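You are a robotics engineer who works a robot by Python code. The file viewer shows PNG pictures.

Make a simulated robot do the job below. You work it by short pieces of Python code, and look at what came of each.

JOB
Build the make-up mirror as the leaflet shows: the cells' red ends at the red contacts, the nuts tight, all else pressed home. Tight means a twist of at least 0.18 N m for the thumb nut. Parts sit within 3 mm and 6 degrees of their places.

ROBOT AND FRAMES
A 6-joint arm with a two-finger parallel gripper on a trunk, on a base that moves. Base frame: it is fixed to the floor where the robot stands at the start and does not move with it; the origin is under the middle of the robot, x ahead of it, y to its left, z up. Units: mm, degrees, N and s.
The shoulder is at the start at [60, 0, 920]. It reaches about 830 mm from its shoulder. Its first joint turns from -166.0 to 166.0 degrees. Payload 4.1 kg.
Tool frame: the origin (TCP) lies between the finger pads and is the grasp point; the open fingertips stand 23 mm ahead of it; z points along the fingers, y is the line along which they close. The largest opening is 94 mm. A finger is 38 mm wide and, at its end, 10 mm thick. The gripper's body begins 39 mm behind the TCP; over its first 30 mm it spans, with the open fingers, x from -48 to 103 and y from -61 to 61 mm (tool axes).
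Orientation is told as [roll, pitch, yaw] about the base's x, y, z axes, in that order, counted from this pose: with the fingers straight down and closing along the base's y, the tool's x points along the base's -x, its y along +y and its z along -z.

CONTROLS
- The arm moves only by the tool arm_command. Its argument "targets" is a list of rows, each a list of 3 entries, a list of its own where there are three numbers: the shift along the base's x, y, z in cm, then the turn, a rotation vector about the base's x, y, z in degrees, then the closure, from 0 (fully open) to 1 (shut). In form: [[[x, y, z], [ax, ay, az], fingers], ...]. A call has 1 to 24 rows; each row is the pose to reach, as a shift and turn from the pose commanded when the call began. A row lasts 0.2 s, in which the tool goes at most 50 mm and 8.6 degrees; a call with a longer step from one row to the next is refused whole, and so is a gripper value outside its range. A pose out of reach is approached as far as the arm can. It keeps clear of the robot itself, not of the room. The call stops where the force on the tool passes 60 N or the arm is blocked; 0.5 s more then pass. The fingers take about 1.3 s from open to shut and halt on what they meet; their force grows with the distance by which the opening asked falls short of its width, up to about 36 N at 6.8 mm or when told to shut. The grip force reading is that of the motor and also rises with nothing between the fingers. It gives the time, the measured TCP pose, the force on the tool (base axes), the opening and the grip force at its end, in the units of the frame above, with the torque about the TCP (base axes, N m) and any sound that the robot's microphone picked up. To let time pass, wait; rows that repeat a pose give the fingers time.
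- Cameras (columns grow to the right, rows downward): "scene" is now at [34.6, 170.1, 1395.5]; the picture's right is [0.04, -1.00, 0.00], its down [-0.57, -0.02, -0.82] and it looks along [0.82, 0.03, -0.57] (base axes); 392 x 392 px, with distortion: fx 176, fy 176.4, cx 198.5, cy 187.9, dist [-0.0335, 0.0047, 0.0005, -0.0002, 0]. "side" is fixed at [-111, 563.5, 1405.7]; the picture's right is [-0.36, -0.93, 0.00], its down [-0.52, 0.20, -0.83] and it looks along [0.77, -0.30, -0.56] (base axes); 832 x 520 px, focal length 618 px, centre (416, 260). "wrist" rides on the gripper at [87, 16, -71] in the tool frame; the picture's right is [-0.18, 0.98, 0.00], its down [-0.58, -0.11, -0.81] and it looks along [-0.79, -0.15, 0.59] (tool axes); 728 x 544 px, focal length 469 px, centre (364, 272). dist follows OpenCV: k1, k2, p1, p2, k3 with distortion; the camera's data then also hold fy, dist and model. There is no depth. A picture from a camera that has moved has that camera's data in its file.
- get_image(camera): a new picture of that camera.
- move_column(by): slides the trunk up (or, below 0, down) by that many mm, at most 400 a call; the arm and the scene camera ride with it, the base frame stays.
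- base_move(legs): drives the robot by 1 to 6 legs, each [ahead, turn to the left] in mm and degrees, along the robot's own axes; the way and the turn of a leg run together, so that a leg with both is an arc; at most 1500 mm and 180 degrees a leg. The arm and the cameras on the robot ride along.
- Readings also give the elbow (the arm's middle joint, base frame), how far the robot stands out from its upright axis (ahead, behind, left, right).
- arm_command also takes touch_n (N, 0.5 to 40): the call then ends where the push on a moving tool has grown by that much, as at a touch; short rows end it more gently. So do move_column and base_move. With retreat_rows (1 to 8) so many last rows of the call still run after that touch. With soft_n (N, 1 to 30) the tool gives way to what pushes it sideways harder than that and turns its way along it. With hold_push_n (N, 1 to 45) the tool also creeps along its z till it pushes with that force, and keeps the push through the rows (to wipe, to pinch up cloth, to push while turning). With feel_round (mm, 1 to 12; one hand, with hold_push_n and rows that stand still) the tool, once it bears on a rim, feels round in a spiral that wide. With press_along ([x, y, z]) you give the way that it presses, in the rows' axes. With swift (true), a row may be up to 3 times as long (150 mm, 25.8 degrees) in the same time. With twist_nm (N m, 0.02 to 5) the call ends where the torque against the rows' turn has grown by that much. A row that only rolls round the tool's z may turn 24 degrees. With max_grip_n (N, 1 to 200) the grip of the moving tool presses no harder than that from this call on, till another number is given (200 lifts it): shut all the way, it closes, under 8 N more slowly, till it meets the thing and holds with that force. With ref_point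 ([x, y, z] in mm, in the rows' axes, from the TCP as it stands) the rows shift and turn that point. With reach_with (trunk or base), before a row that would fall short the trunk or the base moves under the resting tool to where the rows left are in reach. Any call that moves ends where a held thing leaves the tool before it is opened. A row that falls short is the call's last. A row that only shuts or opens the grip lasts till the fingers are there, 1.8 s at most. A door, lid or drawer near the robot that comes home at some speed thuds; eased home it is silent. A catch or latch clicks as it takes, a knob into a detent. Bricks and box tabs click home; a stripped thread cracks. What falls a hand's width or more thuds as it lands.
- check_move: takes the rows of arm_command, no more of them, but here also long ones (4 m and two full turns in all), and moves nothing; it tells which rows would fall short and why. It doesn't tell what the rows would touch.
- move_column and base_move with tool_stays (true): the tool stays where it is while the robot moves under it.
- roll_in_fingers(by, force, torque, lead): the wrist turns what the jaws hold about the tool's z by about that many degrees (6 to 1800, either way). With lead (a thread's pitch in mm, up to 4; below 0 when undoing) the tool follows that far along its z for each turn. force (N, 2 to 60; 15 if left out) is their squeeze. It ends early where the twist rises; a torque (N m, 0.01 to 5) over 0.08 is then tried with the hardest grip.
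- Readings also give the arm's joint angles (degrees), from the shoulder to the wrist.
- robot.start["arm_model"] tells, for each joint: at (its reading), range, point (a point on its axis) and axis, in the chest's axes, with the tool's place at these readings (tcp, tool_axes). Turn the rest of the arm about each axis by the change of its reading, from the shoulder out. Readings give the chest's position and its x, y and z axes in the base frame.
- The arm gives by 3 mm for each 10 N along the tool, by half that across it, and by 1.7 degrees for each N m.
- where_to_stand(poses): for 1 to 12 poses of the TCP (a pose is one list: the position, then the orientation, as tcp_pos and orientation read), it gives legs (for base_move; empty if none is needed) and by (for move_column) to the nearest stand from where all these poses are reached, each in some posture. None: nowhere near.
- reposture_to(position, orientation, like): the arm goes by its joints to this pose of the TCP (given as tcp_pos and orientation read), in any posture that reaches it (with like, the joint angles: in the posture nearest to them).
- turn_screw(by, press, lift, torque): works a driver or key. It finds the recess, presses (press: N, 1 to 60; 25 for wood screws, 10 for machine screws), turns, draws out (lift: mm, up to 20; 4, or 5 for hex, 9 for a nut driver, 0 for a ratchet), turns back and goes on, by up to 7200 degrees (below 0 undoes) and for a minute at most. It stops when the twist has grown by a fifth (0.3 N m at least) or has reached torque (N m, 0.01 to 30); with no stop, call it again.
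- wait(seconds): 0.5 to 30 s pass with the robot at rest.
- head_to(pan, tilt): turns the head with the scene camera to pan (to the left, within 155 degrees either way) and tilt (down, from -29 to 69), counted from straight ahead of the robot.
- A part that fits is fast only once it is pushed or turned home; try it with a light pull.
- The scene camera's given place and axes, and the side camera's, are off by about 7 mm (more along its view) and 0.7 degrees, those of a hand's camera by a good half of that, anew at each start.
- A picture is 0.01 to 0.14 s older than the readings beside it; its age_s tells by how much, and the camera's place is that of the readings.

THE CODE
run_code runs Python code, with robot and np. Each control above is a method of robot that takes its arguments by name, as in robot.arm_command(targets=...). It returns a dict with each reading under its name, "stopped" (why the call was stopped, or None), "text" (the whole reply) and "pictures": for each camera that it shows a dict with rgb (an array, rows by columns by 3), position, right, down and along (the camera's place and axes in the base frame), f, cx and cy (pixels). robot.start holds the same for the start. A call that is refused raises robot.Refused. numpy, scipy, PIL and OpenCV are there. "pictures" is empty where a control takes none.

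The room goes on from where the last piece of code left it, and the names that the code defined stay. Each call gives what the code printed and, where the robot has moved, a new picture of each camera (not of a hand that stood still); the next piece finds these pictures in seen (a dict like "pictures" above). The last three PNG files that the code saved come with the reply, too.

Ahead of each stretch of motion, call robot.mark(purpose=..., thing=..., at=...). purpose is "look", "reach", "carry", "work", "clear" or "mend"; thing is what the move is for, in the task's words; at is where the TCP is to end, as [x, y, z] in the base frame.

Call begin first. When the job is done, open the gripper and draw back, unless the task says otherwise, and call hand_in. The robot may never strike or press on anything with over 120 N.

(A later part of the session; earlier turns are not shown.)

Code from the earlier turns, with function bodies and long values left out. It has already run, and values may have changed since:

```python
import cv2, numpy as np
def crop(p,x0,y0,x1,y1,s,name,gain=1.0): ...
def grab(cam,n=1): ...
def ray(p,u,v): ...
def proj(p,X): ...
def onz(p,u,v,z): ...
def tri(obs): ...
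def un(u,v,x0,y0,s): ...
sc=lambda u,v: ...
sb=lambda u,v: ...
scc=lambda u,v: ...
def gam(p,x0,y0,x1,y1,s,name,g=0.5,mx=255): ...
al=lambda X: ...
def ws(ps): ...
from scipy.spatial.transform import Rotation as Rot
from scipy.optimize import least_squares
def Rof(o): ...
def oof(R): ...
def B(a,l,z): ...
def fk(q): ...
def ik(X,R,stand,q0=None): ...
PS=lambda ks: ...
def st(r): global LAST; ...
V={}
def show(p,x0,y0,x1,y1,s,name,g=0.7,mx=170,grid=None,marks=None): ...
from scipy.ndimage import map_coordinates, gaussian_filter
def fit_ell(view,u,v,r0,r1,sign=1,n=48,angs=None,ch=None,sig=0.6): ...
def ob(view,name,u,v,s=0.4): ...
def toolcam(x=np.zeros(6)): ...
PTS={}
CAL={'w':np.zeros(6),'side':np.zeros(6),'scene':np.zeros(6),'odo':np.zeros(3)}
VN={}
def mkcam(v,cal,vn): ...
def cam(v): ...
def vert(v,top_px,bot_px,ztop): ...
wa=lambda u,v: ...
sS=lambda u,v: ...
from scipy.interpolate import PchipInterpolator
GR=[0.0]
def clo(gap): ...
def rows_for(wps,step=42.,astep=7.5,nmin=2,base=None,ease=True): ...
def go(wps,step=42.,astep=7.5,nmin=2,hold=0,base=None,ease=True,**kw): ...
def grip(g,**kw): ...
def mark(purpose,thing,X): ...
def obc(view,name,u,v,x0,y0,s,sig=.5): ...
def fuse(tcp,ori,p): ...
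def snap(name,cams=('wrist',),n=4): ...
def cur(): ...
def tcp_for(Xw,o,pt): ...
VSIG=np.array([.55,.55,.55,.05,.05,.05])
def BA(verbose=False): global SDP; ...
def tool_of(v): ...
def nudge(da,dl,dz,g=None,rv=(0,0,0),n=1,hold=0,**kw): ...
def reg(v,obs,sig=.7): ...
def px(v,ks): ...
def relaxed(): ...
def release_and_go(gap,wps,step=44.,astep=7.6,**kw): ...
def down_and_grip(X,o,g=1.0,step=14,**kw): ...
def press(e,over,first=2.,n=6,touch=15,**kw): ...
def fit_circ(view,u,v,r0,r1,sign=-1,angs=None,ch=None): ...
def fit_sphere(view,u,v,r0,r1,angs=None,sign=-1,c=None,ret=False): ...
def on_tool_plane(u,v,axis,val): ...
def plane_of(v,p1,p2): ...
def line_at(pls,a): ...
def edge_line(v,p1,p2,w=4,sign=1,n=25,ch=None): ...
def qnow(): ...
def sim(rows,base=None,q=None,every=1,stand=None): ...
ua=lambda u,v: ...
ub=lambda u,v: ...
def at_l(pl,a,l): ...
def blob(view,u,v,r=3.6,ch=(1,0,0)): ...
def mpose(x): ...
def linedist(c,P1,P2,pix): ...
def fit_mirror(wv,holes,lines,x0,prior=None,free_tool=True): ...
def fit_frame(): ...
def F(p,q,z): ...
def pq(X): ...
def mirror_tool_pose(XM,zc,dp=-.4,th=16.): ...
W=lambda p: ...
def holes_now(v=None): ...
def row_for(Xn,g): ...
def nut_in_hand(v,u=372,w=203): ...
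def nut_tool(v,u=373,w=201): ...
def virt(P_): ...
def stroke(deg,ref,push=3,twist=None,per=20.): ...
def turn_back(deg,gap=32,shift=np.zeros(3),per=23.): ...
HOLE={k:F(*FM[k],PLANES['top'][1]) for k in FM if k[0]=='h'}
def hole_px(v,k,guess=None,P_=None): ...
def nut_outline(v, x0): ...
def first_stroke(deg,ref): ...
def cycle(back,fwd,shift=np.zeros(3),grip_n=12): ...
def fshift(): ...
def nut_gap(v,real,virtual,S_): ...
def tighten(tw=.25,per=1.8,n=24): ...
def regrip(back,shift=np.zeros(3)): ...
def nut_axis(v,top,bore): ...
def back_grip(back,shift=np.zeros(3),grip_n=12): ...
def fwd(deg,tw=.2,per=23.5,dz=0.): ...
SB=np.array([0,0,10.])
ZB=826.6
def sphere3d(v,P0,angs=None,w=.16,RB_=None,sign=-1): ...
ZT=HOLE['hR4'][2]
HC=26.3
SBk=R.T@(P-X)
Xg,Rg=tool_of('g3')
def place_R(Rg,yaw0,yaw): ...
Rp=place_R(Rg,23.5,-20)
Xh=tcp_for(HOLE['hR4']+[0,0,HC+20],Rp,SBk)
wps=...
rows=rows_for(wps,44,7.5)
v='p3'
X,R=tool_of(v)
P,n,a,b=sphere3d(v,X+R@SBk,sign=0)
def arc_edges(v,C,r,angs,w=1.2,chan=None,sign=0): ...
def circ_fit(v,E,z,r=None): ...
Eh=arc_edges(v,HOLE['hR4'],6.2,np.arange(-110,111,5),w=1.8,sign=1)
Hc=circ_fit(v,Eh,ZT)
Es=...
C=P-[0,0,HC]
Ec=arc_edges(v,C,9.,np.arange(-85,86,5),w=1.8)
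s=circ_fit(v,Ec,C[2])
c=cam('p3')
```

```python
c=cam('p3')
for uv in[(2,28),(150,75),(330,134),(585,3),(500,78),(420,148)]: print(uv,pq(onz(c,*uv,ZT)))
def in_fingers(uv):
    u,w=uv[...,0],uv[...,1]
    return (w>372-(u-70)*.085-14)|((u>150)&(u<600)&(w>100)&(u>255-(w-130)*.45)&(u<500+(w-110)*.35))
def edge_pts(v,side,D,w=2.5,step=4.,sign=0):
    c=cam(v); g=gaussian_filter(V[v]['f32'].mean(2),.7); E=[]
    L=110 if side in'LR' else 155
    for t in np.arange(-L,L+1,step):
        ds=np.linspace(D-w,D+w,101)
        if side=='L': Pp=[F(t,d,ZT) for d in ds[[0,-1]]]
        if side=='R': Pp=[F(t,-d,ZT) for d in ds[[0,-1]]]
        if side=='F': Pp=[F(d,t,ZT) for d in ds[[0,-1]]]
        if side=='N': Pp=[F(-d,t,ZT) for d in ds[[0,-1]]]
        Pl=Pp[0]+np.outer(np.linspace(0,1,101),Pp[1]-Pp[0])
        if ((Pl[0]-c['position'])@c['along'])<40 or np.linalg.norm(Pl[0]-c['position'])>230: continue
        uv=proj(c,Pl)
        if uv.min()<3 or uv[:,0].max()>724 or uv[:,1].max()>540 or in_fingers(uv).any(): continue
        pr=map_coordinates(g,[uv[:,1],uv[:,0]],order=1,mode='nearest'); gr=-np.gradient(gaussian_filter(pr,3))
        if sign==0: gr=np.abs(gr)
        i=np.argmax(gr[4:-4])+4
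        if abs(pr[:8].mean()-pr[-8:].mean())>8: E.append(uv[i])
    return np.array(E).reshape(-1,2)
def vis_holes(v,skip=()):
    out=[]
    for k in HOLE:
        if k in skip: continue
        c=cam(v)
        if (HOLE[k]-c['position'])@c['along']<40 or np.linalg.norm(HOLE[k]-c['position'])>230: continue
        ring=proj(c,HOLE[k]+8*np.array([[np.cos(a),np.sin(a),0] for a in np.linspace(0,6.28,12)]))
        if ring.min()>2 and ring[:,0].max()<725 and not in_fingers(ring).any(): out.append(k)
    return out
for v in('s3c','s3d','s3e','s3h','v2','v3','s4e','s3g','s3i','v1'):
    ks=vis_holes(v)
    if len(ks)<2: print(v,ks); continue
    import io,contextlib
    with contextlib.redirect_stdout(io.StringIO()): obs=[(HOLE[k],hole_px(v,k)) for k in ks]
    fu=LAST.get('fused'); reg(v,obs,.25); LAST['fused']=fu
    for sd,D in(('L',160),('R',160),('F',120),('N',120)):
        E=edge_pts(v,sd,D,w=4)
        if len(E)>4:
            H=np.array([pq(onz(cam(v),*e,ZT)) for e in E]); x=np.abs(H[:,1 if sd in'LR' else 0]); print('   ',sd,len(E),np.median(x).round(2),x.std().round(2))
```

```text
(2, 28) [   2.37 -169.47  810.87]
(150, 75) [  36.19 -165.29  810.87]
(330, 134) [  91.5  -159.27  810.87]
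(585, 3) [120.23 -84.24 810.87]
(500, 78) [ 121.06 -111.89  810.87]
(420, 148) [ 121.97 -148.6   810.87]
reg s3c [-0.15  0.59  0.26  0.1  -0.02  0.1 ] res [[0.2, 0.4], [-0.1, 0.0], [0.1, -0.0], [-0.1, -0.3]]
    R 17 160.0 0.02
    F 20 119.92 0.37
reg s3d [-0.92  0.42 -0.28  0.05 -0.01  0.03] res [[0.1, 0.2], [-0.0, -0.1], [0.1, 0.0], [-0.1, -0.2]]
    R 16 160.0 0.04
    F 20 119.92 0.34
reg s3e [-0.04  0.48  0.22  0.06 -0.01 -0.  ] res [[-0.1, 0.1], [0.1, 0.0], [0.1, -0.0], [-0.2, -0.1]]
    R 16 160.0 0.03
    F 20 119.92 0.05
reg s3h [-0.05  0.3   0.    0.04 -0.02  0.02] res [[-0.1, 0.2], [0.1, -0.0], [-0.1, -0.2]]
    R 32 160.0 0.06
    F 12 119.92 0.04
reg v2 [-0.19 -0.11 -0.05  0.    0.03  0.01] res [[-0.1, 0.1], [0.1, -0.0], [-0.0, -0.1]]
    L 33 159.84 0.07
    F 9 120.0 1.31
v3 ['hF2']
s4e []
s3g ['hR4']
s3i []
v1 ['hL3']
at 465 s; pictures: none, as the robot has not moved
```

```python
RH=6.25; LS=35.8; RS=5.75
DONE=[]
def rim_pts(v,k,angs,w=1.8): return arc_edges(v,HOLE[k],RH,angs,w=w,sign=1)
def hidden_by_bulbs(v,uv):
    c=cam(v); m=np.zeros(len(uv),bool)
    for i,e in enumerate(uv):
        o,d=ray(c,*e)
        for k in DONE:
            for h,r_ in((26,19.5),(10,12),(2,11.5)):
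                w_=HOLE[k]+[0,0,h]-o
                if np.linalg.norm(w_-d*(w_@d))<r_: m[i]=True
    return m
def reg_frame(v,k,quiet=False):
    VN[v]=np.zeros(6); sig=np.array([1.,1.,1.,.08,.08,.08])
    for it,(w,we) in enumerate(((2.2,3.),(.8,1.))):
        rims={k:rim_pts(v,k,np.arange(-100,101,5),w)} if k else {}
        for j in vis_holes(v,skip=[k]+DONE):
            E=rim_pts(v,j,np.arange(0,360,10),w); E=E[~hidden_by_bulbs(v,E)]
            if len(E)>10: rims[j]=E
        eds={}
        for sd,D in(('L',159.9),('R',160),('F',119.93),('N',120)):
            E=edge_pts(v,sd,D,w=we)
            if len(E): E=E[~hidden_by_bulbs(v,E)]
            if len(E)>3: eds[sd]=(E,D)
        def res(x,parts=False):
            c=mkcam(v,CAL,x); o={}
            for j,E in rims.items(): H=np.array([onz(c,*e,ZT) for e in E]); o[j]=(np.hypot(*(H-HOLE[j])[:,:2].T)-RH)/.12
            for sd,(E,D) in eds.items(): H=np.array([pq(onz(c,*e,ZT)) for e in E]); o[sd]=(np.abs(H[:,1 if sd in'LR' else 0])-D)/.2
            return o if parts else np.concatenate(list(o.values()))
        def f(x):
            r_=res(x); return np.r_[x/sig,np.sign(r_)*np.sqrt(np.log1p(r_**2))]
        x0=VN[v]
        if it==0: x0=least_squares(lambda x:np.r_[x/sig,np.sign(res(x))*np.sqrt(9*np.log1p(res(x)**2/9))],x0).x
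        s=least_squares(f,x0); VN[v]=s.x
    sd_=np.sqrt(np.diag(np.linalg.inv(s.jac.T@s.jac)))
    if not quiet: print('reg',v,s.x.round(2),'sd',sd_[:3].round(2),{j:(int((np.abs(r_)<1.5).sum()),len(r_)) for j,r_ in res(s.x,True).items()})
    if np.allclose(V[v]['tcp_raw'],LAST['tcp_pos']): LAST['fused']=tool_of(v)
def bulb_pose(v,SB0):
    X,R=tool_of(v); P,n,a,b=sphere3d(v,X+R@SB0,sign=0)
    Es=arc_edges(v,P-[0,0,LS],RS,np.arange(-85,86,5),w=1.5,chan=[1,0,-1],sign=-1); T,_,ni,nn=circ_fit(v,Es,P[2]-LS,RS)
    print('sphere in tool',(R.T@(P-X)).round(2),a,b,'tip-centre',al(T-P).round(2),ni,nn)
    return P,T
reg_frame('p3','hR4'); P,T=bulb_pose('p3',SBk); print('tip err',al(HOLE['hR4']-T),'centre err',al(HOLE['hR4']-P))
```

```text
reg p3 [-1.01 -0.1  -0.54 -0.02  0.02  0.02] sd [0.16 0.1  0.16] {'hR4': (41, 41), 'R': (16, 16), 'F': (9, 9)}
sphere in tool [ 0.67  0.06 10.33] 60 90 tip-centre [  0.04   0.21 -35.8 ] 35 35
tip err [ 0.95 -0.01 -8.23] centre err [  0.99   0.2  -44.03]
at 465 s; pictures: none, as the robot has not moved
```

```python
r=nudge(.75,.05,-6.8,n=2)
snap('p3b',['wrist'],3); reg_frame('p3b','hR4'); P,T=bulb_pose('p3b',SBk); print('tip err',al(HOLE['hR4']-T),'centre err',al(HOLE['hR4']-P))
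show('p3b',330,70,410,170,9,'a.png',g=.8)
```

```text
{'stopped': None, 'time_s': 465.6, 'tcp_pos': [834.9, -83.5, 858.8], 'orientation': [-0.1, -12.5, -20.0], 'ft_force': [0.3, -0.2, -0.4], 'ft_torque': [-0.01, -0.02, 0.01], 'finger_gap': 33.5, 'grip_force': 17.2}
   ["joints allow a turn about the tool's z of: [180.0, -160.0]"]
   al [ 742.83 -390.18  858.8 ] q [49.7, 60.8, 0.0, 36.9, 1.6, 70.0, -8.1]
reg p3b [ 0.89  0.04 -0.31  0.    0.   -0.  ] sd [0.17 0.1  0.15] {'hR4': (33, 41), 'R': (16, 16), 'F': (8, 9)}
sphere in tool [ 0.63  0.06 10.3 ] 55 90 tip-centre [ -0.14   0.28 -35.8 ] 35 35
tip err [-0.05 -1.07 -1.96] centre err [ -0.18  -0.79 -37.76]
at 466 s; pictures: scene, wrist, side, a.png
```

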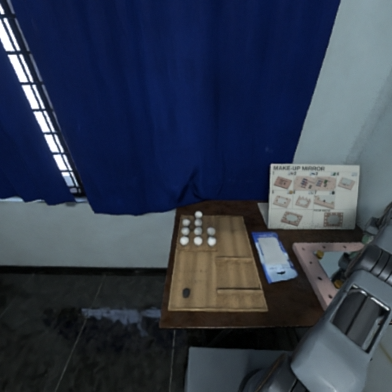

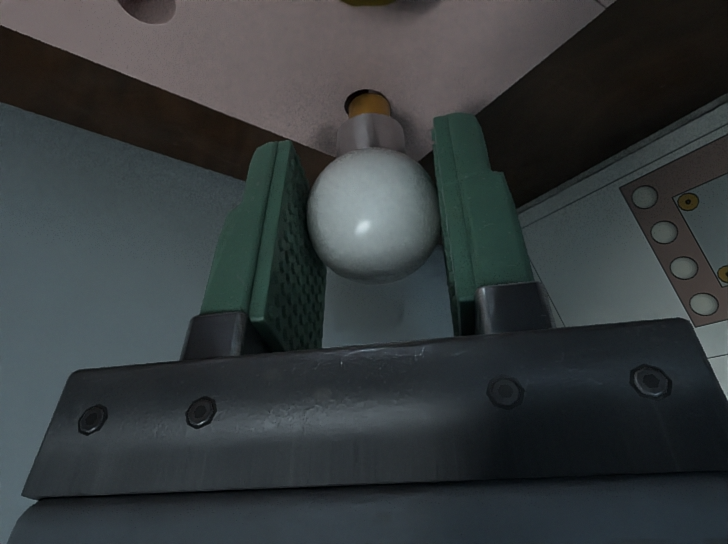

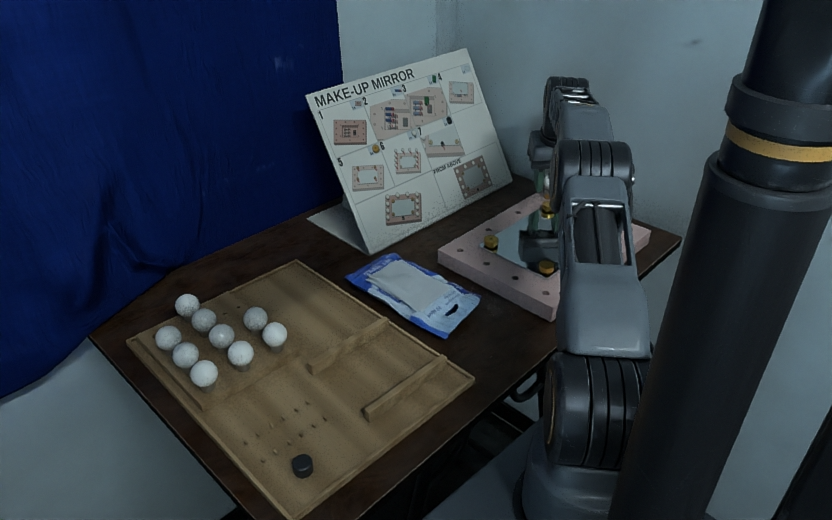

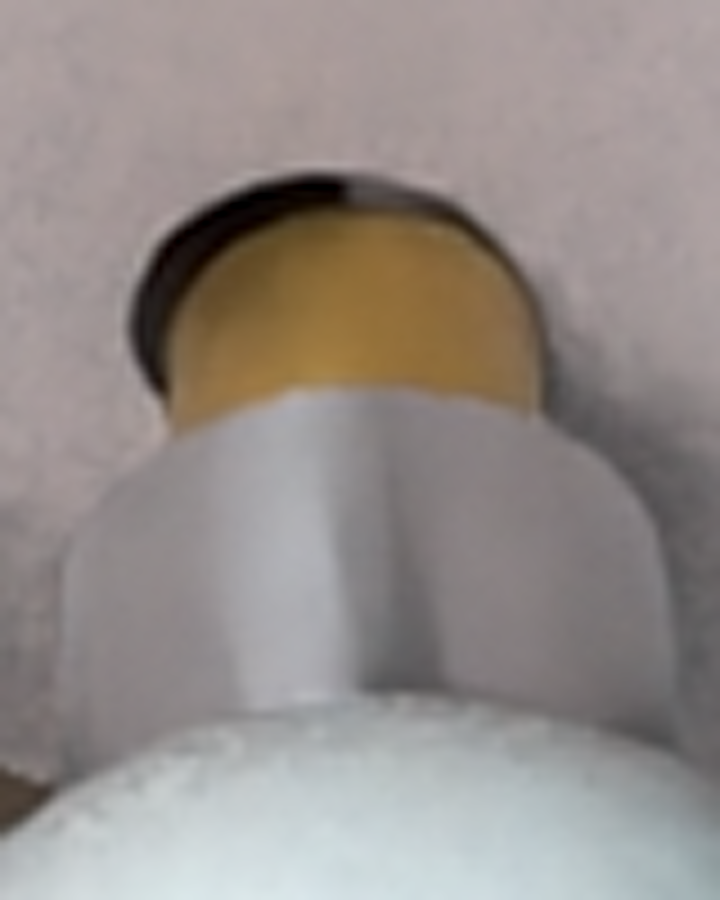

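```python
mark('work','bulb',tool_of('p3b')[0]-[0,0,12])
r=press(np.array([-.05,-.7,-1.96-9.8]),6,first=.8,n=6,touch=14)
snap('q3',['wrist'],3); X,R=tool_of('q3'); P,n,a,b=sphere3d('q3',X+R@SBk,sign=0); print('in tool',R.T@(P-X),'rel hole',al(P-HOLE['hR4']))
show('q3',310,70,440,200,7,'a.png',g=.8)
```

```text
{'stopped': None, 'time_s': 467.3, 'tcp_pos': [839.1, -84.2, 848.3], 'orientation': [-0.3, -12.7, -20.0], 'ft_force': [-2.2, 0.1, 10.3], 'ft_torque': [-0.02, 0.09, -0.01], 'finger_gap': 33.5, 'grip_force': 17.2}
   ["joints allow a turn about the tool's z of: [180.0, -160.0]", 'heard: snap']
   al [ 746.46 -392.4   848.3 ] q [49.7, 61.2, 0.0, 38.2, 1.5, 68.1, -8.1]
in tool [-0.58 -0.23 11.95] rel hole [ 2.97 -2.28 25.72]
at 467 s; pictures: scene, wrist, side, a.png
```

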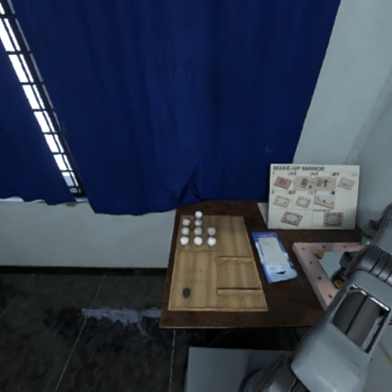

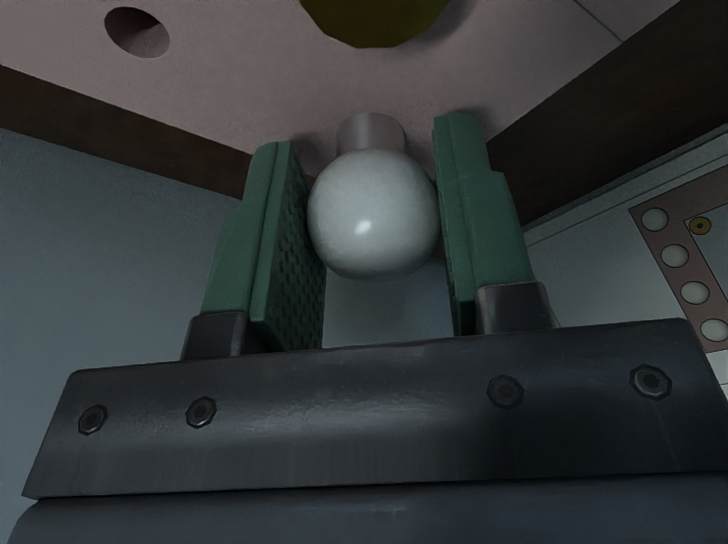

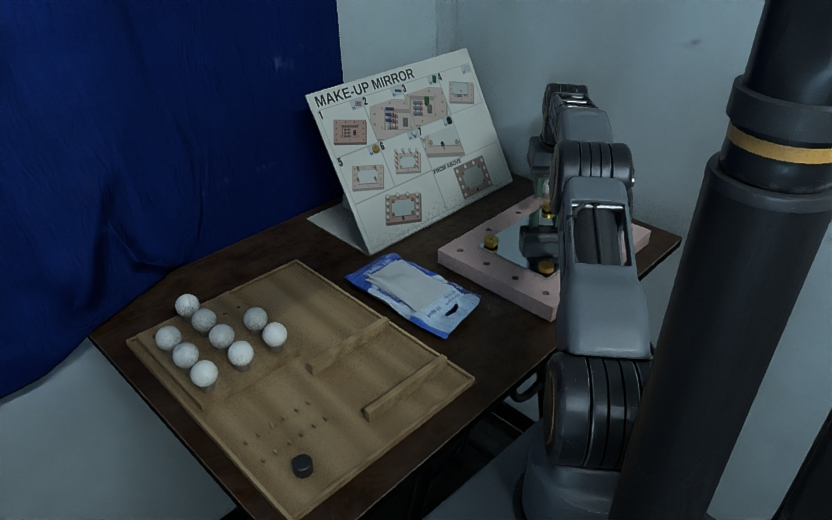

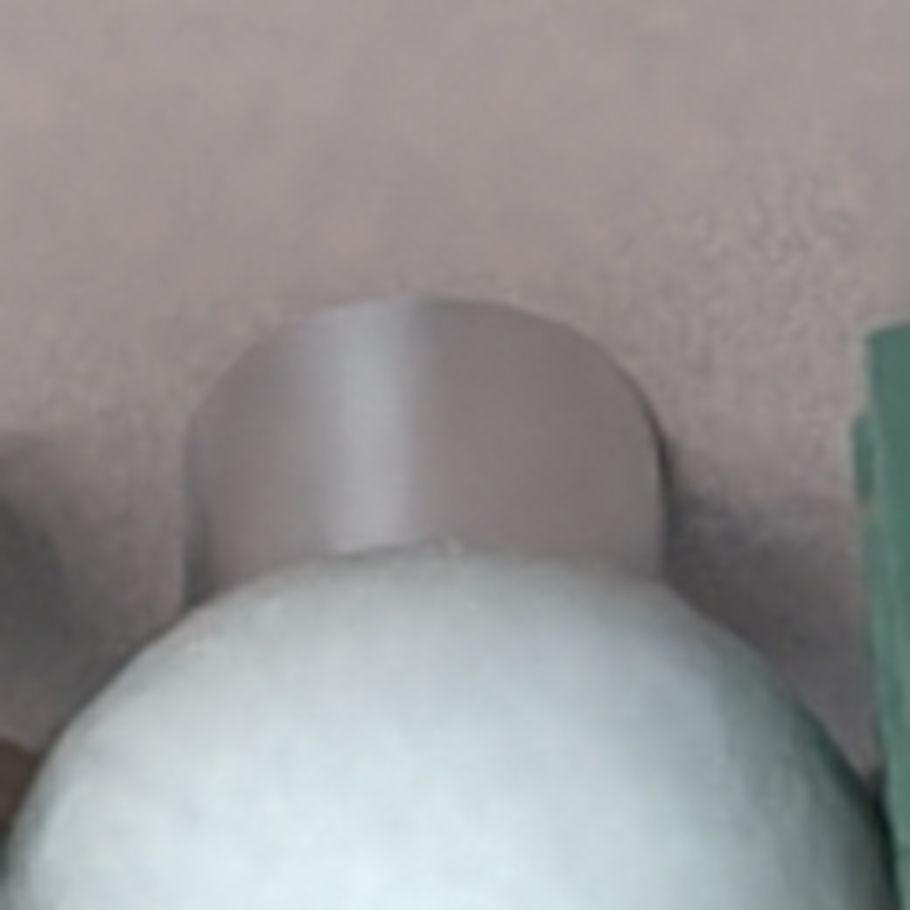

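```python
DONE.append('hR4')
reg_frame('q3',None); X,R=tool_of('q3'); print('tool',al(X),'sphere by in-hand',al(X+R@np.array([.65,.06,10.3])-HOLE['hR4']))
print(V['q3']['tcp_raw'],V['q3']['tcp'])
for ang in(None,np.r_[20:160:3,200:340:3]):
    P,n,a,b=sphere3d('q3',X+R@SBk,angs=ang,sign=0); print('in tool',R.T@(P-X),a,b,'rel hole',al(P-HOLE['hR4']))
C=HOLE['hR4']; Ec=arc_edges('q3',C,9.37,np.arange(-85,86,5),w=1.5); s=circ_fit('q3',Ec,ZT,9.37); print('collar',al(s[0]-C),s[1:])
```

```text
reg q3 [-1.18 -0.19 -1.64  0.    0.03  0.  ] sd [0.78 0.39 0.52] {'R': (14, 14), 'F': (11, 11)}
tool [ 744.18 -391.99  846.48] sphere by in-hand [ 0.85 -0.74 25.42]
[839.1 -84.2 848.3] [838.01 -84.48 848.12]
in tool [-0.58 -0.23 11.95] 45 90 rel hole [ 1.81 -2.01 24.08]
in tool [ 0.22 -0.15 10.86] 47 94 rel hole [ 1.1  -1.26 24.97]
collar [ 0.4  -0.36  0.  ] (9.37, 29, 35)
at 467 s; pictures: none, as the robot has not moved
```

```python
PTS['b7']=B(894.1,303.7,ZB)
def to_bulb(k,oB=oB,gap=42,via=None):
    X,R=cur(); yaw0=oof(R)[2]; a0=al(X)
    Xg=tcp_for(np.r_[PTS[k][:2],ZB],oB,SB); ag=al(Xg)
    mark('reach','bulb',Xg)
    mix=lambda t:[0,oof(R)[1]+(oB[1]-oof(R)[1])*t,yaw0+(oB[2]-yaw0)*t]
    am=min(max(a0[0],ag[0]-60),min(765,(a0[0]+ag[0])/2+10))
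    wps=[(X+[0,0,26],None,None),(B(a0[0],a0[1]+12,892),mix(.05),None)]
    if ag[1]-a0[1]>560: wps+=[(B(am,20,902),mix(.55),None)]
    wps+=[(B(ag[0]-(25 if ag[0]>800 else 8),ag[1]-50,892),mix(.95),None),(Xg+[0,0,36],oB,None),(Xg+[0,0,14],oB,None),(Xg,oB,None)]
    return wps
wps=to_bulb('b7'); rows=rows_for(wps,46,8); print(len(rows)); print(np.array([al(cur()[0]+np.array(r_[0])*10) for r_ in rows]).round(0).tolist())
```

```text
21
[[744.0, -392.0, 869.0], [744.0, -371.0, 893.0], [743.0, -340.0, 895.0], [741.0, -304.0, 897.0], [739.0, -264.0, 899.0], [737.0, -221.0, 900.0], [737.0, -176.0, 901.0], [738.0, -130.0, 901.0], [741.0, -85.0, 902.0], [747.0, -41.0, 902.0], [758.0, -1.0, 902.0], [772.0, 37.0, 902.0], [787.0, 74.0, 902.0], [803.0, 111.0, 901.0], [820.0, 149.0, 899.0], [836.0, 186.0, 897.0], [853.0, 223.0, 895.0], [870.0, 259.0, 891.0], [890.0, 300.0, 879.0], [892.0, 304.0, 853.0], [892.0, 304.0, 836.0]]
at 467 s; pictures: none, as the robot has not moved
```

```python
def smooth_rows(wps,base,g,vmax=48.,v0=12.,v1=4.,acc=14.,dec=10.,amax=8.2):
    X0,Rc=base; K=[np.zeros(6)]
    for X,o,_ in wps:
        rv=K[-1][3:6] if o is None else np.degrees(Rot.from_matrix((o if np.ndim(o)==2 else Rof(o))@Rc.T).as_rotvec())
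        K.append(np.r_[np.array(X)-X0,rv])
    K=np.array(K); s=np.r_[0,np.cumsum(np.linalg.norm(np.diff(K[:,:3],axis=0),axis=1))]
    t=np.linspace(0,s[-1],1500); Q=PchipInterpolator(s,K)(t)
    dl=np.maximum(np.linalg.norm(np.diff(Q[:,:3],axis=0),axis=1),np.linalg.norm(np.diff(Q[:,3:],axis=0),axis=1)*vmax/amax); L=np.r_[0,np.cumsum(dl)]
    n=2
    while True:
        i=np.arange(n); v=np.minimum(np.minimum(v0+acc*i,v1+dec*(n-1-i)),vmax)
        if v.sum()>=L[-1]: break
        n+=1
    u=np.cumsum(v)/v.sum()*L[-1]; Qs=np.array([np.interp(u,L,Q[:,j]) for j in range(6)]).T
    return [[(q[:3]/10).tolist(),q[3:6].tolist(),g] for q in Qs]
def run_rows(rows,**kw):
    assert len(rows)<=24,len(rows)
    r=robot.arm_command(targets=rows,**kw); GR[0]=rows[-1][2]; st(r); return r
def release_rows(gap,wps,**k2):
    X,R=cur(); Xc,_=relaxed(); d=(X-Xc)*.85; g=clo(gap)
    rows=[[(d/10).tolist(),[0,0,0],GR[0]]] if np.linalg.norm(d)>1 else []
    rows.append([(d/10).tolist(),[0,0,0],g])
    rr=smooth_rows(wps,(Xc+d,R),g,**k2)
    return rows+[[(np.array(a)+d/10).tolist(),b,g] for a,b,g in rr]
rows=release_rows(42,wps); print(len(rows)); Xc=relaxed()[0]; print(np.array([al(Xc+np.array(r_[0])*10) for r_ in rows]).round(0).tolist())
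```

```text
23
[[744.0, -392.0, 846.0], [744.0, -392.0, 846.0], [744.0, -392.0, 858.0], [744.0, -389.0, 883.0], [744.0, -354.0, 894.0], [741.0, -307.0, 897.0], [739.0, -260.0, 899.0], [737.0, -213.0, 900.0], [737.0, -166.0, 901.0], [738.0, -119.0, 901.0], [743.0, -72.0, 902.0], [751.0, -26.0, 902.0], [765.0, 19.0, 902.0], [783.0, 63.0, 902.0], [801.0, 106.0, 901.0], [820.0, 150.0, 899.0], [839.0, 192.0, 897.0], [859.0, 235.0, 894.0], [877.0, 274.0, 889.0], [891.0, 302.0, 877.0], [892.0, 304.0, 854.0], [892.0, 304.0, 840.0], [892.0, 304.0, 836.0]]
at 467 s; pictures: none, as the robot has not moved
```

```python
r=run_rows(rows)
snap('a7',['wrist'],3); X,R=tool_of('a7')
P,n,a,b=sphere3d('a7',PTS['b7'],sign=0); print('in tool',R.T@(P-X),a,b,al(P))
```

```text
{'stopped': None, 'time_s': 472.8, 'tcp_pos': [712.5, 616.9, 835.2], 'orientation': [0.1, -11.4, 23.5], 'ft_force': [0.1, 1.0, -0.7], 'ft_torque': [-0.02, 0.0, 0.05], 'finger_gap': 42.5, 'grip_force': 0.0}
   ["joints allow a turn about the tool's z of: [150.0, -190.0]"]
   al [891.71 305.07 835.2 ] q [-19.1, 47.1, 0.0, 65.8, -4.1, 56.3, 19.5]
in tool [-1.77 -0.65  9.54] 47 90 [894.94 304.34 826.08]
at 473 s; pictures: scene, wrist, side
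```

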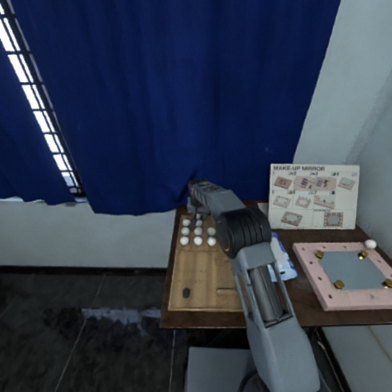

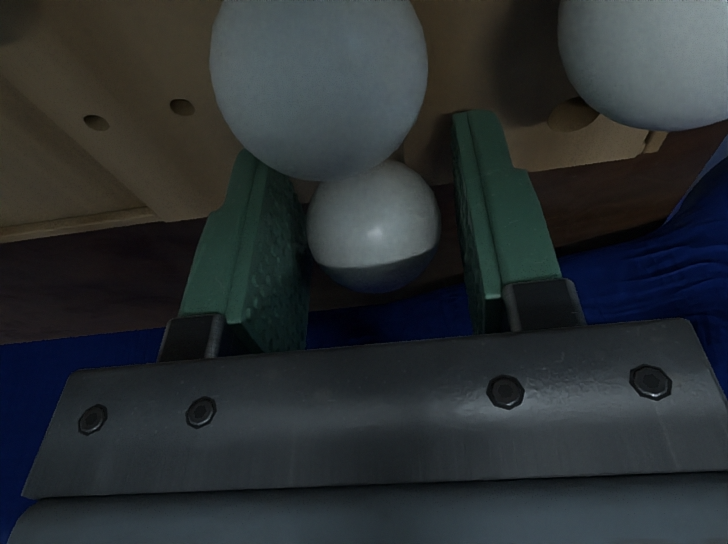

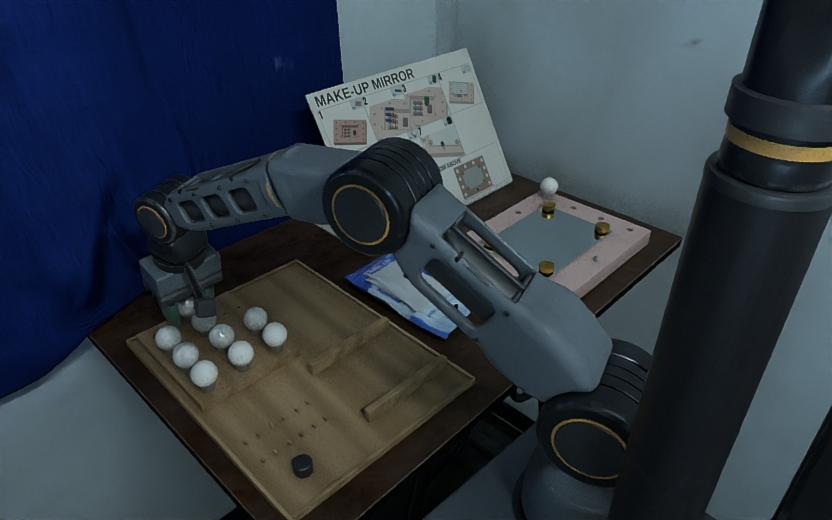

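```python
def close_on(v,k):
    X,R=tool_of(v); P,n,a,b=sphere3d(v,np.r_[PTS[k][:2],ZB],sign=0); c=cam(v)
    Pz=c['position']+n*(ZB-c['position'][2])/n[2]; pt=R.T@((P+Pz)/2-X); print('bulb in tool',pt.round(2),a,b)
    assert abs(pt[1])<3 and abs(pt[0])<5 and abs(pt[2]-10)<4
    s=R@np.array([0,pt[1]*.6,0])
    r=run_rows([[(s/10).tolist(),[0,0,0],1.]],max_grip_n=20); assert 31.5<r['finger_gap']<35
    snap('g'+k,['wrist'],2); X,R=tool_of('g'+k); c=cam('g'+k); P,n,a,b=sphere3d('g'+k,X+R@(pt*[1,0,1]),sign=0)
    Pz=c['position']+n*(ZB-c['position'][2])/n[2]; pt=R.T@((P+Pz)/2-X); print('held at',pt.round(2),a,b,'(range',(R.T@(P-X)).round(2),')')
    return pt*[1,0,1]
def carry_rows(hk,SBk,yaw,lift=62,zt=902,hov=4.5):
    Xg,Rg=cur(); y0=oof(Rg)[2]; ag=al(Xg); Rt=lambda t:place_R(Rg,0,(yaw-y0)*t)
    Xh=tcp_for(HOLE[hk]+[0,0,LS+hov],Rt(1),SBk); ah=al(Xh)
    mark('carry','bulb',Xh-[0,0,hov+10])
    wps=[(Xg+[0,0,20],None,None),(Xg+B(-1,-2,lift-22),None,None),(Xg+B(-12 if ag[0]>800 else -3,-32,lift),Rt(.05),None)]
    t=(ag[1]-20)/(ag[1]-ah[1]); am=min(765,ag[0]+(ah[0]-ag[0])*t)
    wps+=[(B(am,20,zt),Rt(t),None)]
    d=np.r_[am,20]-ah[:2]; d/=np.linalg.norm(d)
    wps+=[(B(ah[0]+45*d[0],ah[1]+45*d[1],zt-4),Rt(.96),None),(Xh+[0,0,20],Rt(1),None),(Xh,Rt(1),None)]
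    rows=smooth_rows(wps,(Xg,Rg),1.,v1=3.,dec=10.)
    return rows
def look_hole(v,hk,SBk):
    snap(v,['wrist'],3); reg_frame(v,hk); P,T=bulb_pose(v,SBk); e=al(HOLE[hk]-T); print('tip err',e,'centre err',al(HOLE[hk]-P)[:2])
    show(v,320,60,420,170,8,'a.png',g=.8); return e
SBk=close_on('a7','b7')
rows=carry_rows('hR3',SBk,-35); print(len(rows)); Xc=cur()[0]; print(np.array([al(Xc+np.array(r_[0])*10) for r_ in rows]).round(0).tolist())
ck=robot.check_move(targets=rows)['text']; print(ck)
```

```text
bulb in tool [-1.4  -0.58  9.2 ] 47 90
{'stopped': None, 'time_s': 474.0, 'tcp_pos': [712.5, 617.1, 835.0], 'orientation': [0.0, -11.3, 24.0], 'ft_force': [-0.7, 0.1, 1.0], 'ft_torque': [0.01, -0.01, 0.02], 'finger_gap': 33.4, 'grip_force': 17.8}
   ["joints allow a turn about the tool's z of: [150.0, -190.0]"]
   al [891.79 305.26 835.  ] q [-19.1, 47.1, 0.0, 65.8, -4.0, 56.3, 19.0]
held at [-1.2   0.07  8.72] 51 90 (range [-1.74 -0.02  9.21] )
21
[[892.0, 305.0, 846.0], [891.0, 304.0, 872.0], [881.0, 276.0, 896.0], [863.0, 233.0, 899.0], [843.0, 190.0, 900.0], [822.0, 147.0, 901.0], [802.0, 104.0, 902.0], [783.0, 61.0, 902.0], [764.0, 18.0, 902.0], [749.0, -27.0, 902.0], [736.0, -73.0, 902.0], [727.0, -119.0, 902.0], [719.0, -166.0, 901.0], [713.0, -213.0, 901.0], [706.0, -260.0, 900.0], [699.0, -307.0, 899.0], [692.0, -348.0, 898.0], [686.0, -379.0, 891.0], [683.0, -393.0, 875.0], [683.0, -393.0, 862.0], [683.0, -393.0, 859.0]]
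every row is in reach
at 474 s; pictures: scene, wrist, side
```

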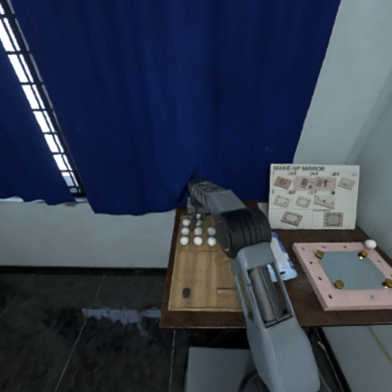

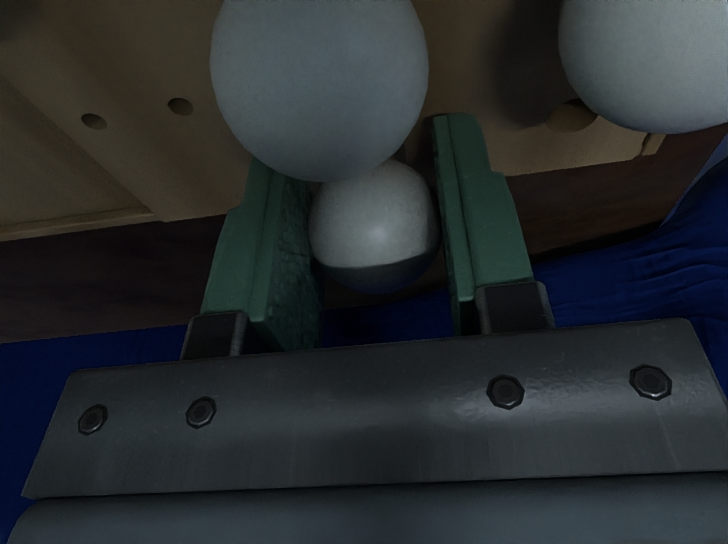

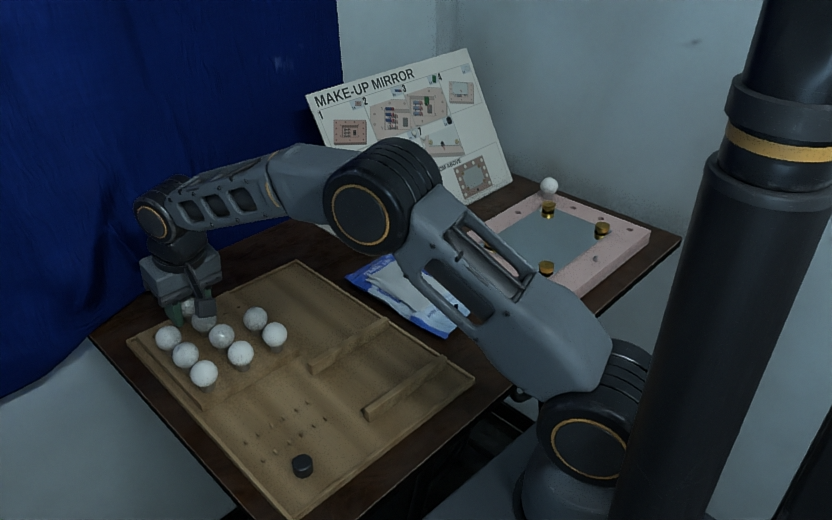

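```python
r=run_rows(rows+[rows[-1]])
e=look_hole('p7','hR3',SBk)
```

```text
{'stopped': None, 'time_s': 478.5, 'tcp_pos': [782.4, -110.1, 859.7], 'orientation': [0.1, -11.4, -35.6], 'ft_force': [0.0, -0.4, 0.6], 'ft_torque': [0.03, -0.02, -0.01], 'finger_gap': 33.4, 'grip_force': 17.6}
   ["joints allow a turn about the tool's z of: [160.0, -170.0]"]
   al [ 684.18 -395.18  859.7 ] q [53.4, 50.1, 0.0, 56.0, -0.7, 62.5, 4.2]
reg p7 [-0.46  0.98  0.31 -0.02  0.02  0.01] sd [0.05 0.07 0.05] {'hR3': (39, 41), 'hR2': (36, 36), 'R': (17, 17), 'F': (11, 11)}
sphere in tool [-2.57 -0.14  9.83] 56 90 tip-centre [ -0.57   1.18 -35.8 ] 33 35
tip err [-0.62  1.11 -4.43] centre err [-1.19  2.28]
at 479 s; pictures: scene, wrist, side, a.png
```

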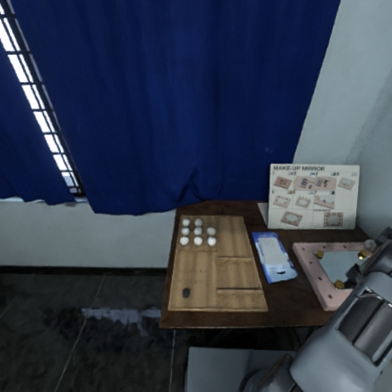

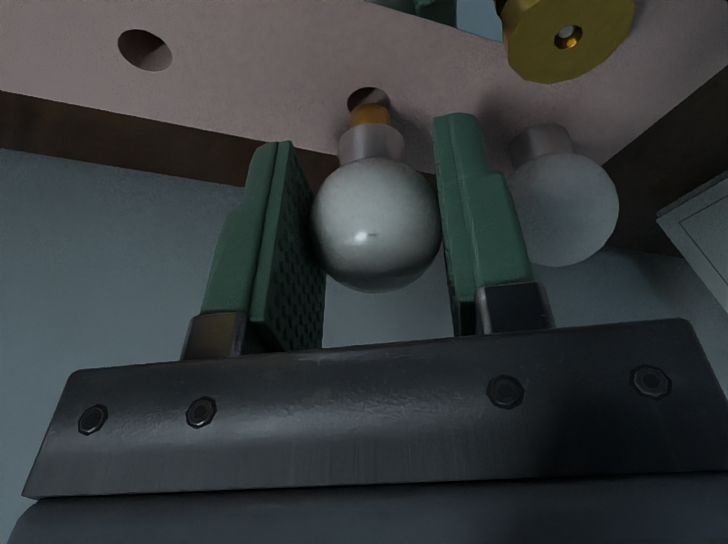

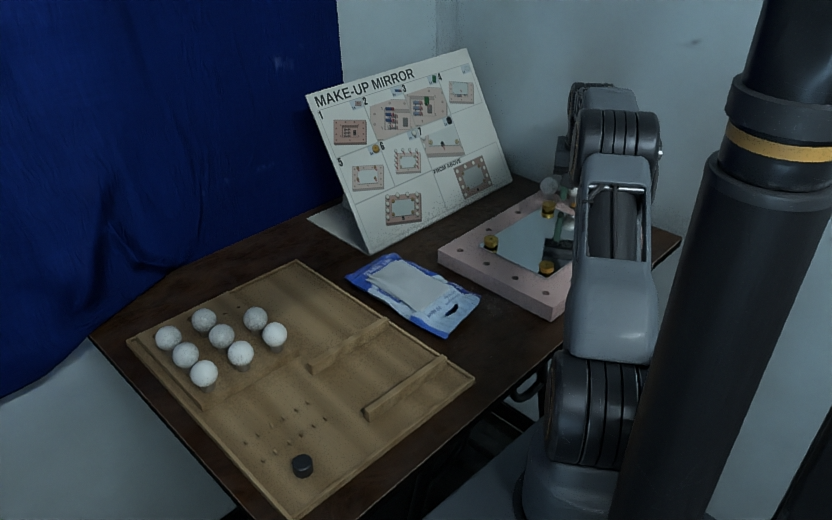

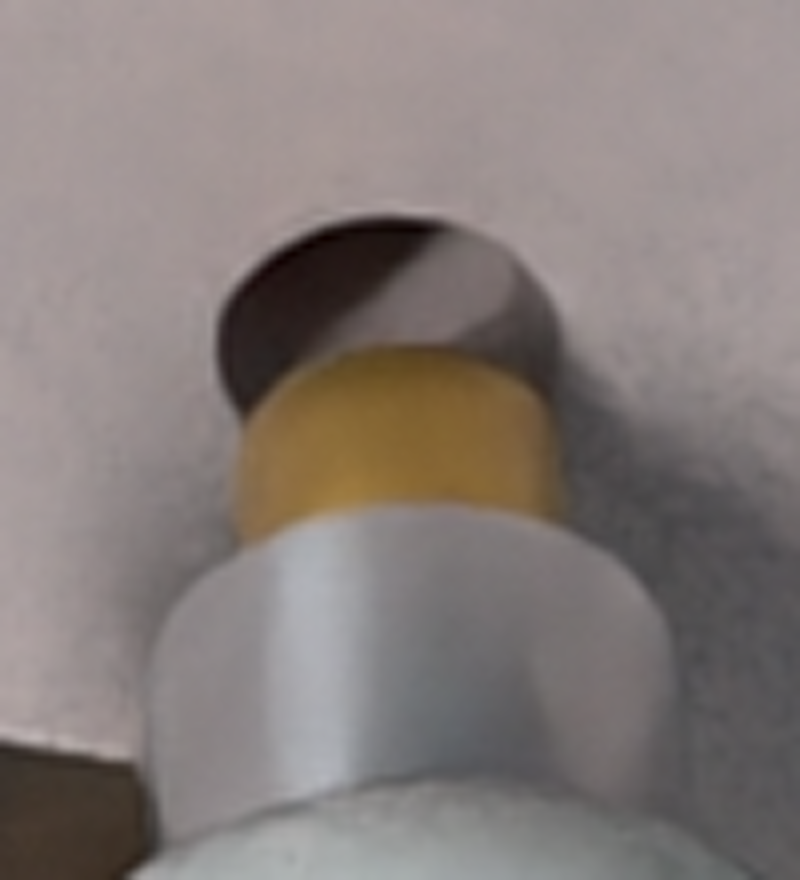

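```python
def press_bulb(v,hk,e,SBk,over=6):
    mark('work','bulb',cur()[0]+[0,0,e[2]-10])
    r=press(np.array([e[0],e[1],e[2]-9.8]),over,first=max(.8,-e[2]-2.),n=5,touch=14)
    ok='snap' in r['text']
    snap(v,['wrist'],2); X,R=tool_of(v); print('snap' if ok else 'NO SNAP','centre rel hole',al(X+R@SBk-HOLE[hk]))
    show(v,310,70,440,200,6,'a.png',g=.8)
    if ok: DONE.append(hk)
    return ok
ok=press_bulb('q7','hR3',np.array([-.4,.72,-4.6]),SBk)
```

```text
{'stopped': None, 'time_s': 480.0, 'tcp_pos': [781.6, -107.6, 844.5], 'orientation': [0.2, -11.8, -35.5], 'ft_force': [0.6, 0.8, 10.3], 'ft_torque': [0.0, 0.03, 0.0], 'finger_gap': 33.4, 'grip_force': 17.4}
   ["joints allow a turn about the tool's z of: [160.0, -170.0]", 'heard: snap']
   al [ 684.38 -392.56  844.5 ] q [53.4, 50.5, 0.0, 58.0, -0.7, 59.8, 4.2]
snap centre rel hole [ 0.61 -0.44 26.  ]
at 480 s; pictures: scene, wrist, side, a.png
```

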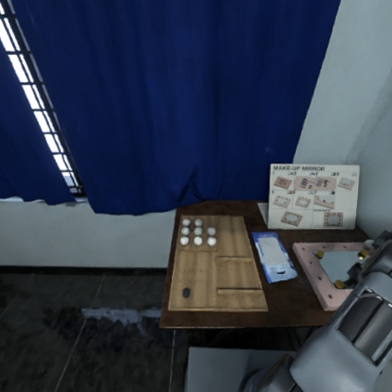

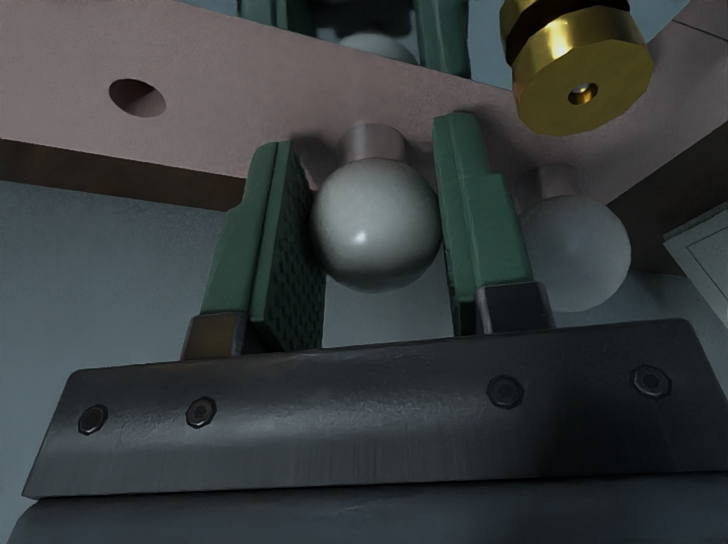

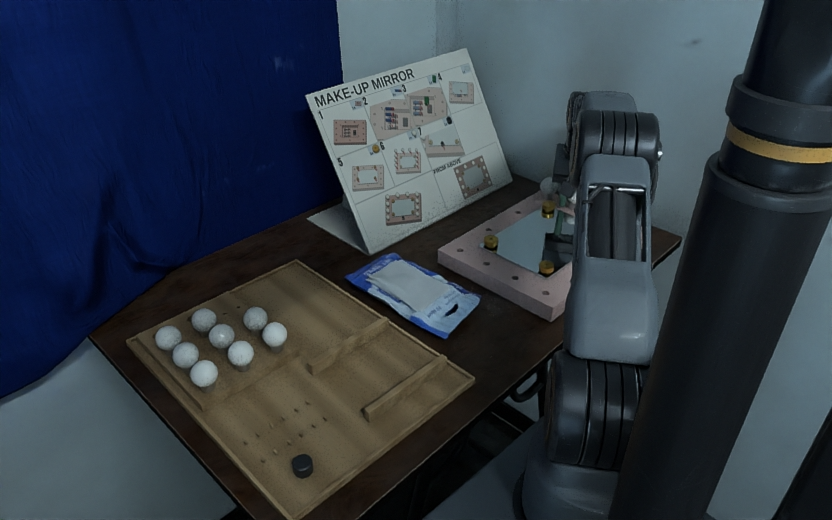

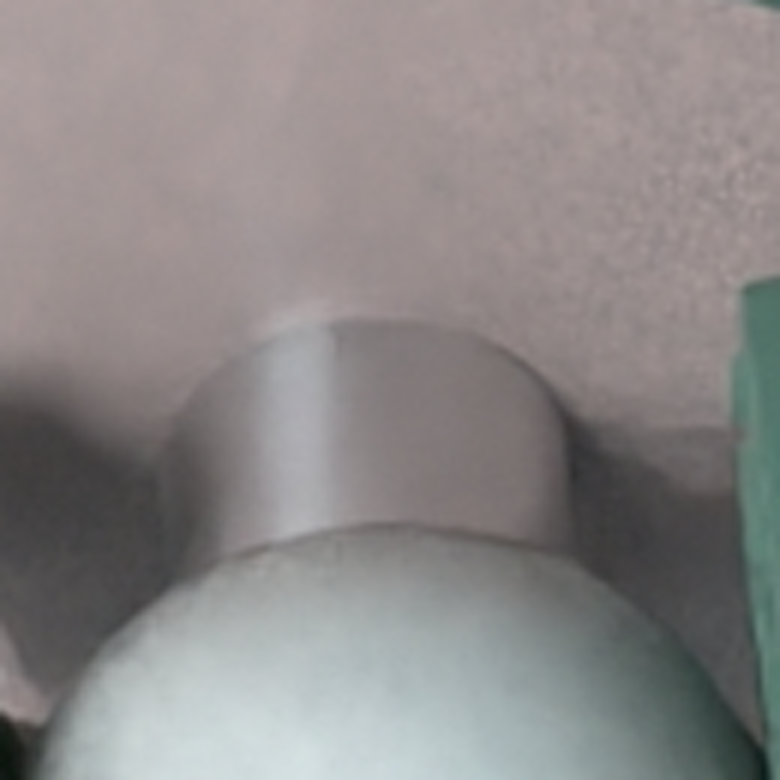

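```python
def fetch(k,show_path=False):
    PT=PTS[k].copy(); PTS[k]=PT+B(0,-.5,0); wps=to_bulb(k); PTS[k]=PT
    rows=release_rows(42,wps); Xc=relaxed()[0]; path=np.array([al(Xc+np.array(r_[0])*10) for r_ in rows])
    if show_path: print(path.round(0).tolist())
    r=run_rows(rows); assert not r['stopped']
    snap('a'+k,['wrist'],3)
    return close_on('a'+k,k)
SBk=fetch('b8',True)
rows=carry_rows('hR2',SBk,-35,lift=48,zt=892); Xc=cur()[0]; print(np.array([al(Xc+np.array(r_[0])*10) for r_ in rows]).round(0).tolist())
```

```text
[[684.0, -393.0, 845.0], [684.0, -393.0, 845.0], [684.0, -393.0, 856.0], [684.0, -391.0, 880.0], [683.0, -359.0, 894.0], [680.0, -314.0, 897.0], [677.0, -269.0, 899.0], [674.0, -224.0, 900.0], [671.0, -179.0, 901.0], [670.0, -134.0, 901.0], [671.0, -89.0, 902.0], [674.0, -44.0, 902.0], [680.0, 1.0, 902.0], [691.0, 45.0, 902.0], [704.0, 88.0, 900.0], [718.0, 131.0, 898.0], [731.0, 174.0, 894.0], [740.0, 214.0, 888.0], [744.0, 243.0, 876.0], [744.0, 244.0, 853.0], [744.0, 244.0, 840.0], [744.0, 244.0, 836.0]]
{'stopped': None, 'time_s': 485.3, 'tcp_pos': [596.9, 504.6, 833.8], 'orientation': [0.0, -11.6, 23.7], 'ft_force': [0.0, 0.1, -0.2], 'ft_torque': [0.0, -0.02, -0.02], 'finger_gap': 42.4, 'grip_force': 0.0}
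   ["joints allow a turn about the tool's z of: [150.0, -190.0]"]
   al [742.46 244.25 833.8 ] q [-18.0, 19.8, 0.0, 111.4, -5.4, 37.8, 20.2]
bulb in tool [-1.22  0.59  7.8 ] 64 90
{'stopped': None, 'time_s': 486.3, 'tcp_pos': [597.9, 505.8, 834.0], 'orientation': [0.0, -11.6, 23.7], 'ft_force': [0.5, -0.2, 0.8], 'ft_torque': [0.03, 0.0, -0.02], 'finger_gap': 33.6, 'grip_force': 17.6}
   ["joints allow a turn about the tool's z of: [150.0, -190.0]"]
   al [743.84 244.99 834.  ] q [-18.0, 19.8, 0.0, 111.3, -5.4, 38.0, 20.2]
held at [-1.65  0.02  8.79] 55 90 (range [-1.87 -0.02  8.99] )
[[743.0, 245.0, 846.0], [741.0, 236.0, 869.0], [739.0, 201.0, 884.0], [730.0, 155.0, 888.0], [720.0, 109.0, 890.0], [710.0, 64.0, 892.0], [701.0, 18.0, 892.0], [692.0, -29.0, 892.0], [683.0, -75.0, 892.0], [674.0, -121.0, 892.0], [665.0, -167.0, 891.0], [657.0, -213.0, 891.0], [648.0, -260.0, 890.0], [640.0, -306.0, 889.0], [632.0, -347.0, 888.0], [626.0, -379.0, 885.0], [623.0, -395.0, 875.0], [623.0, -395.0, 862.0], [623.0, -395.0, 859.0]]
at 486 s; pictures: scene, wrist, side
```

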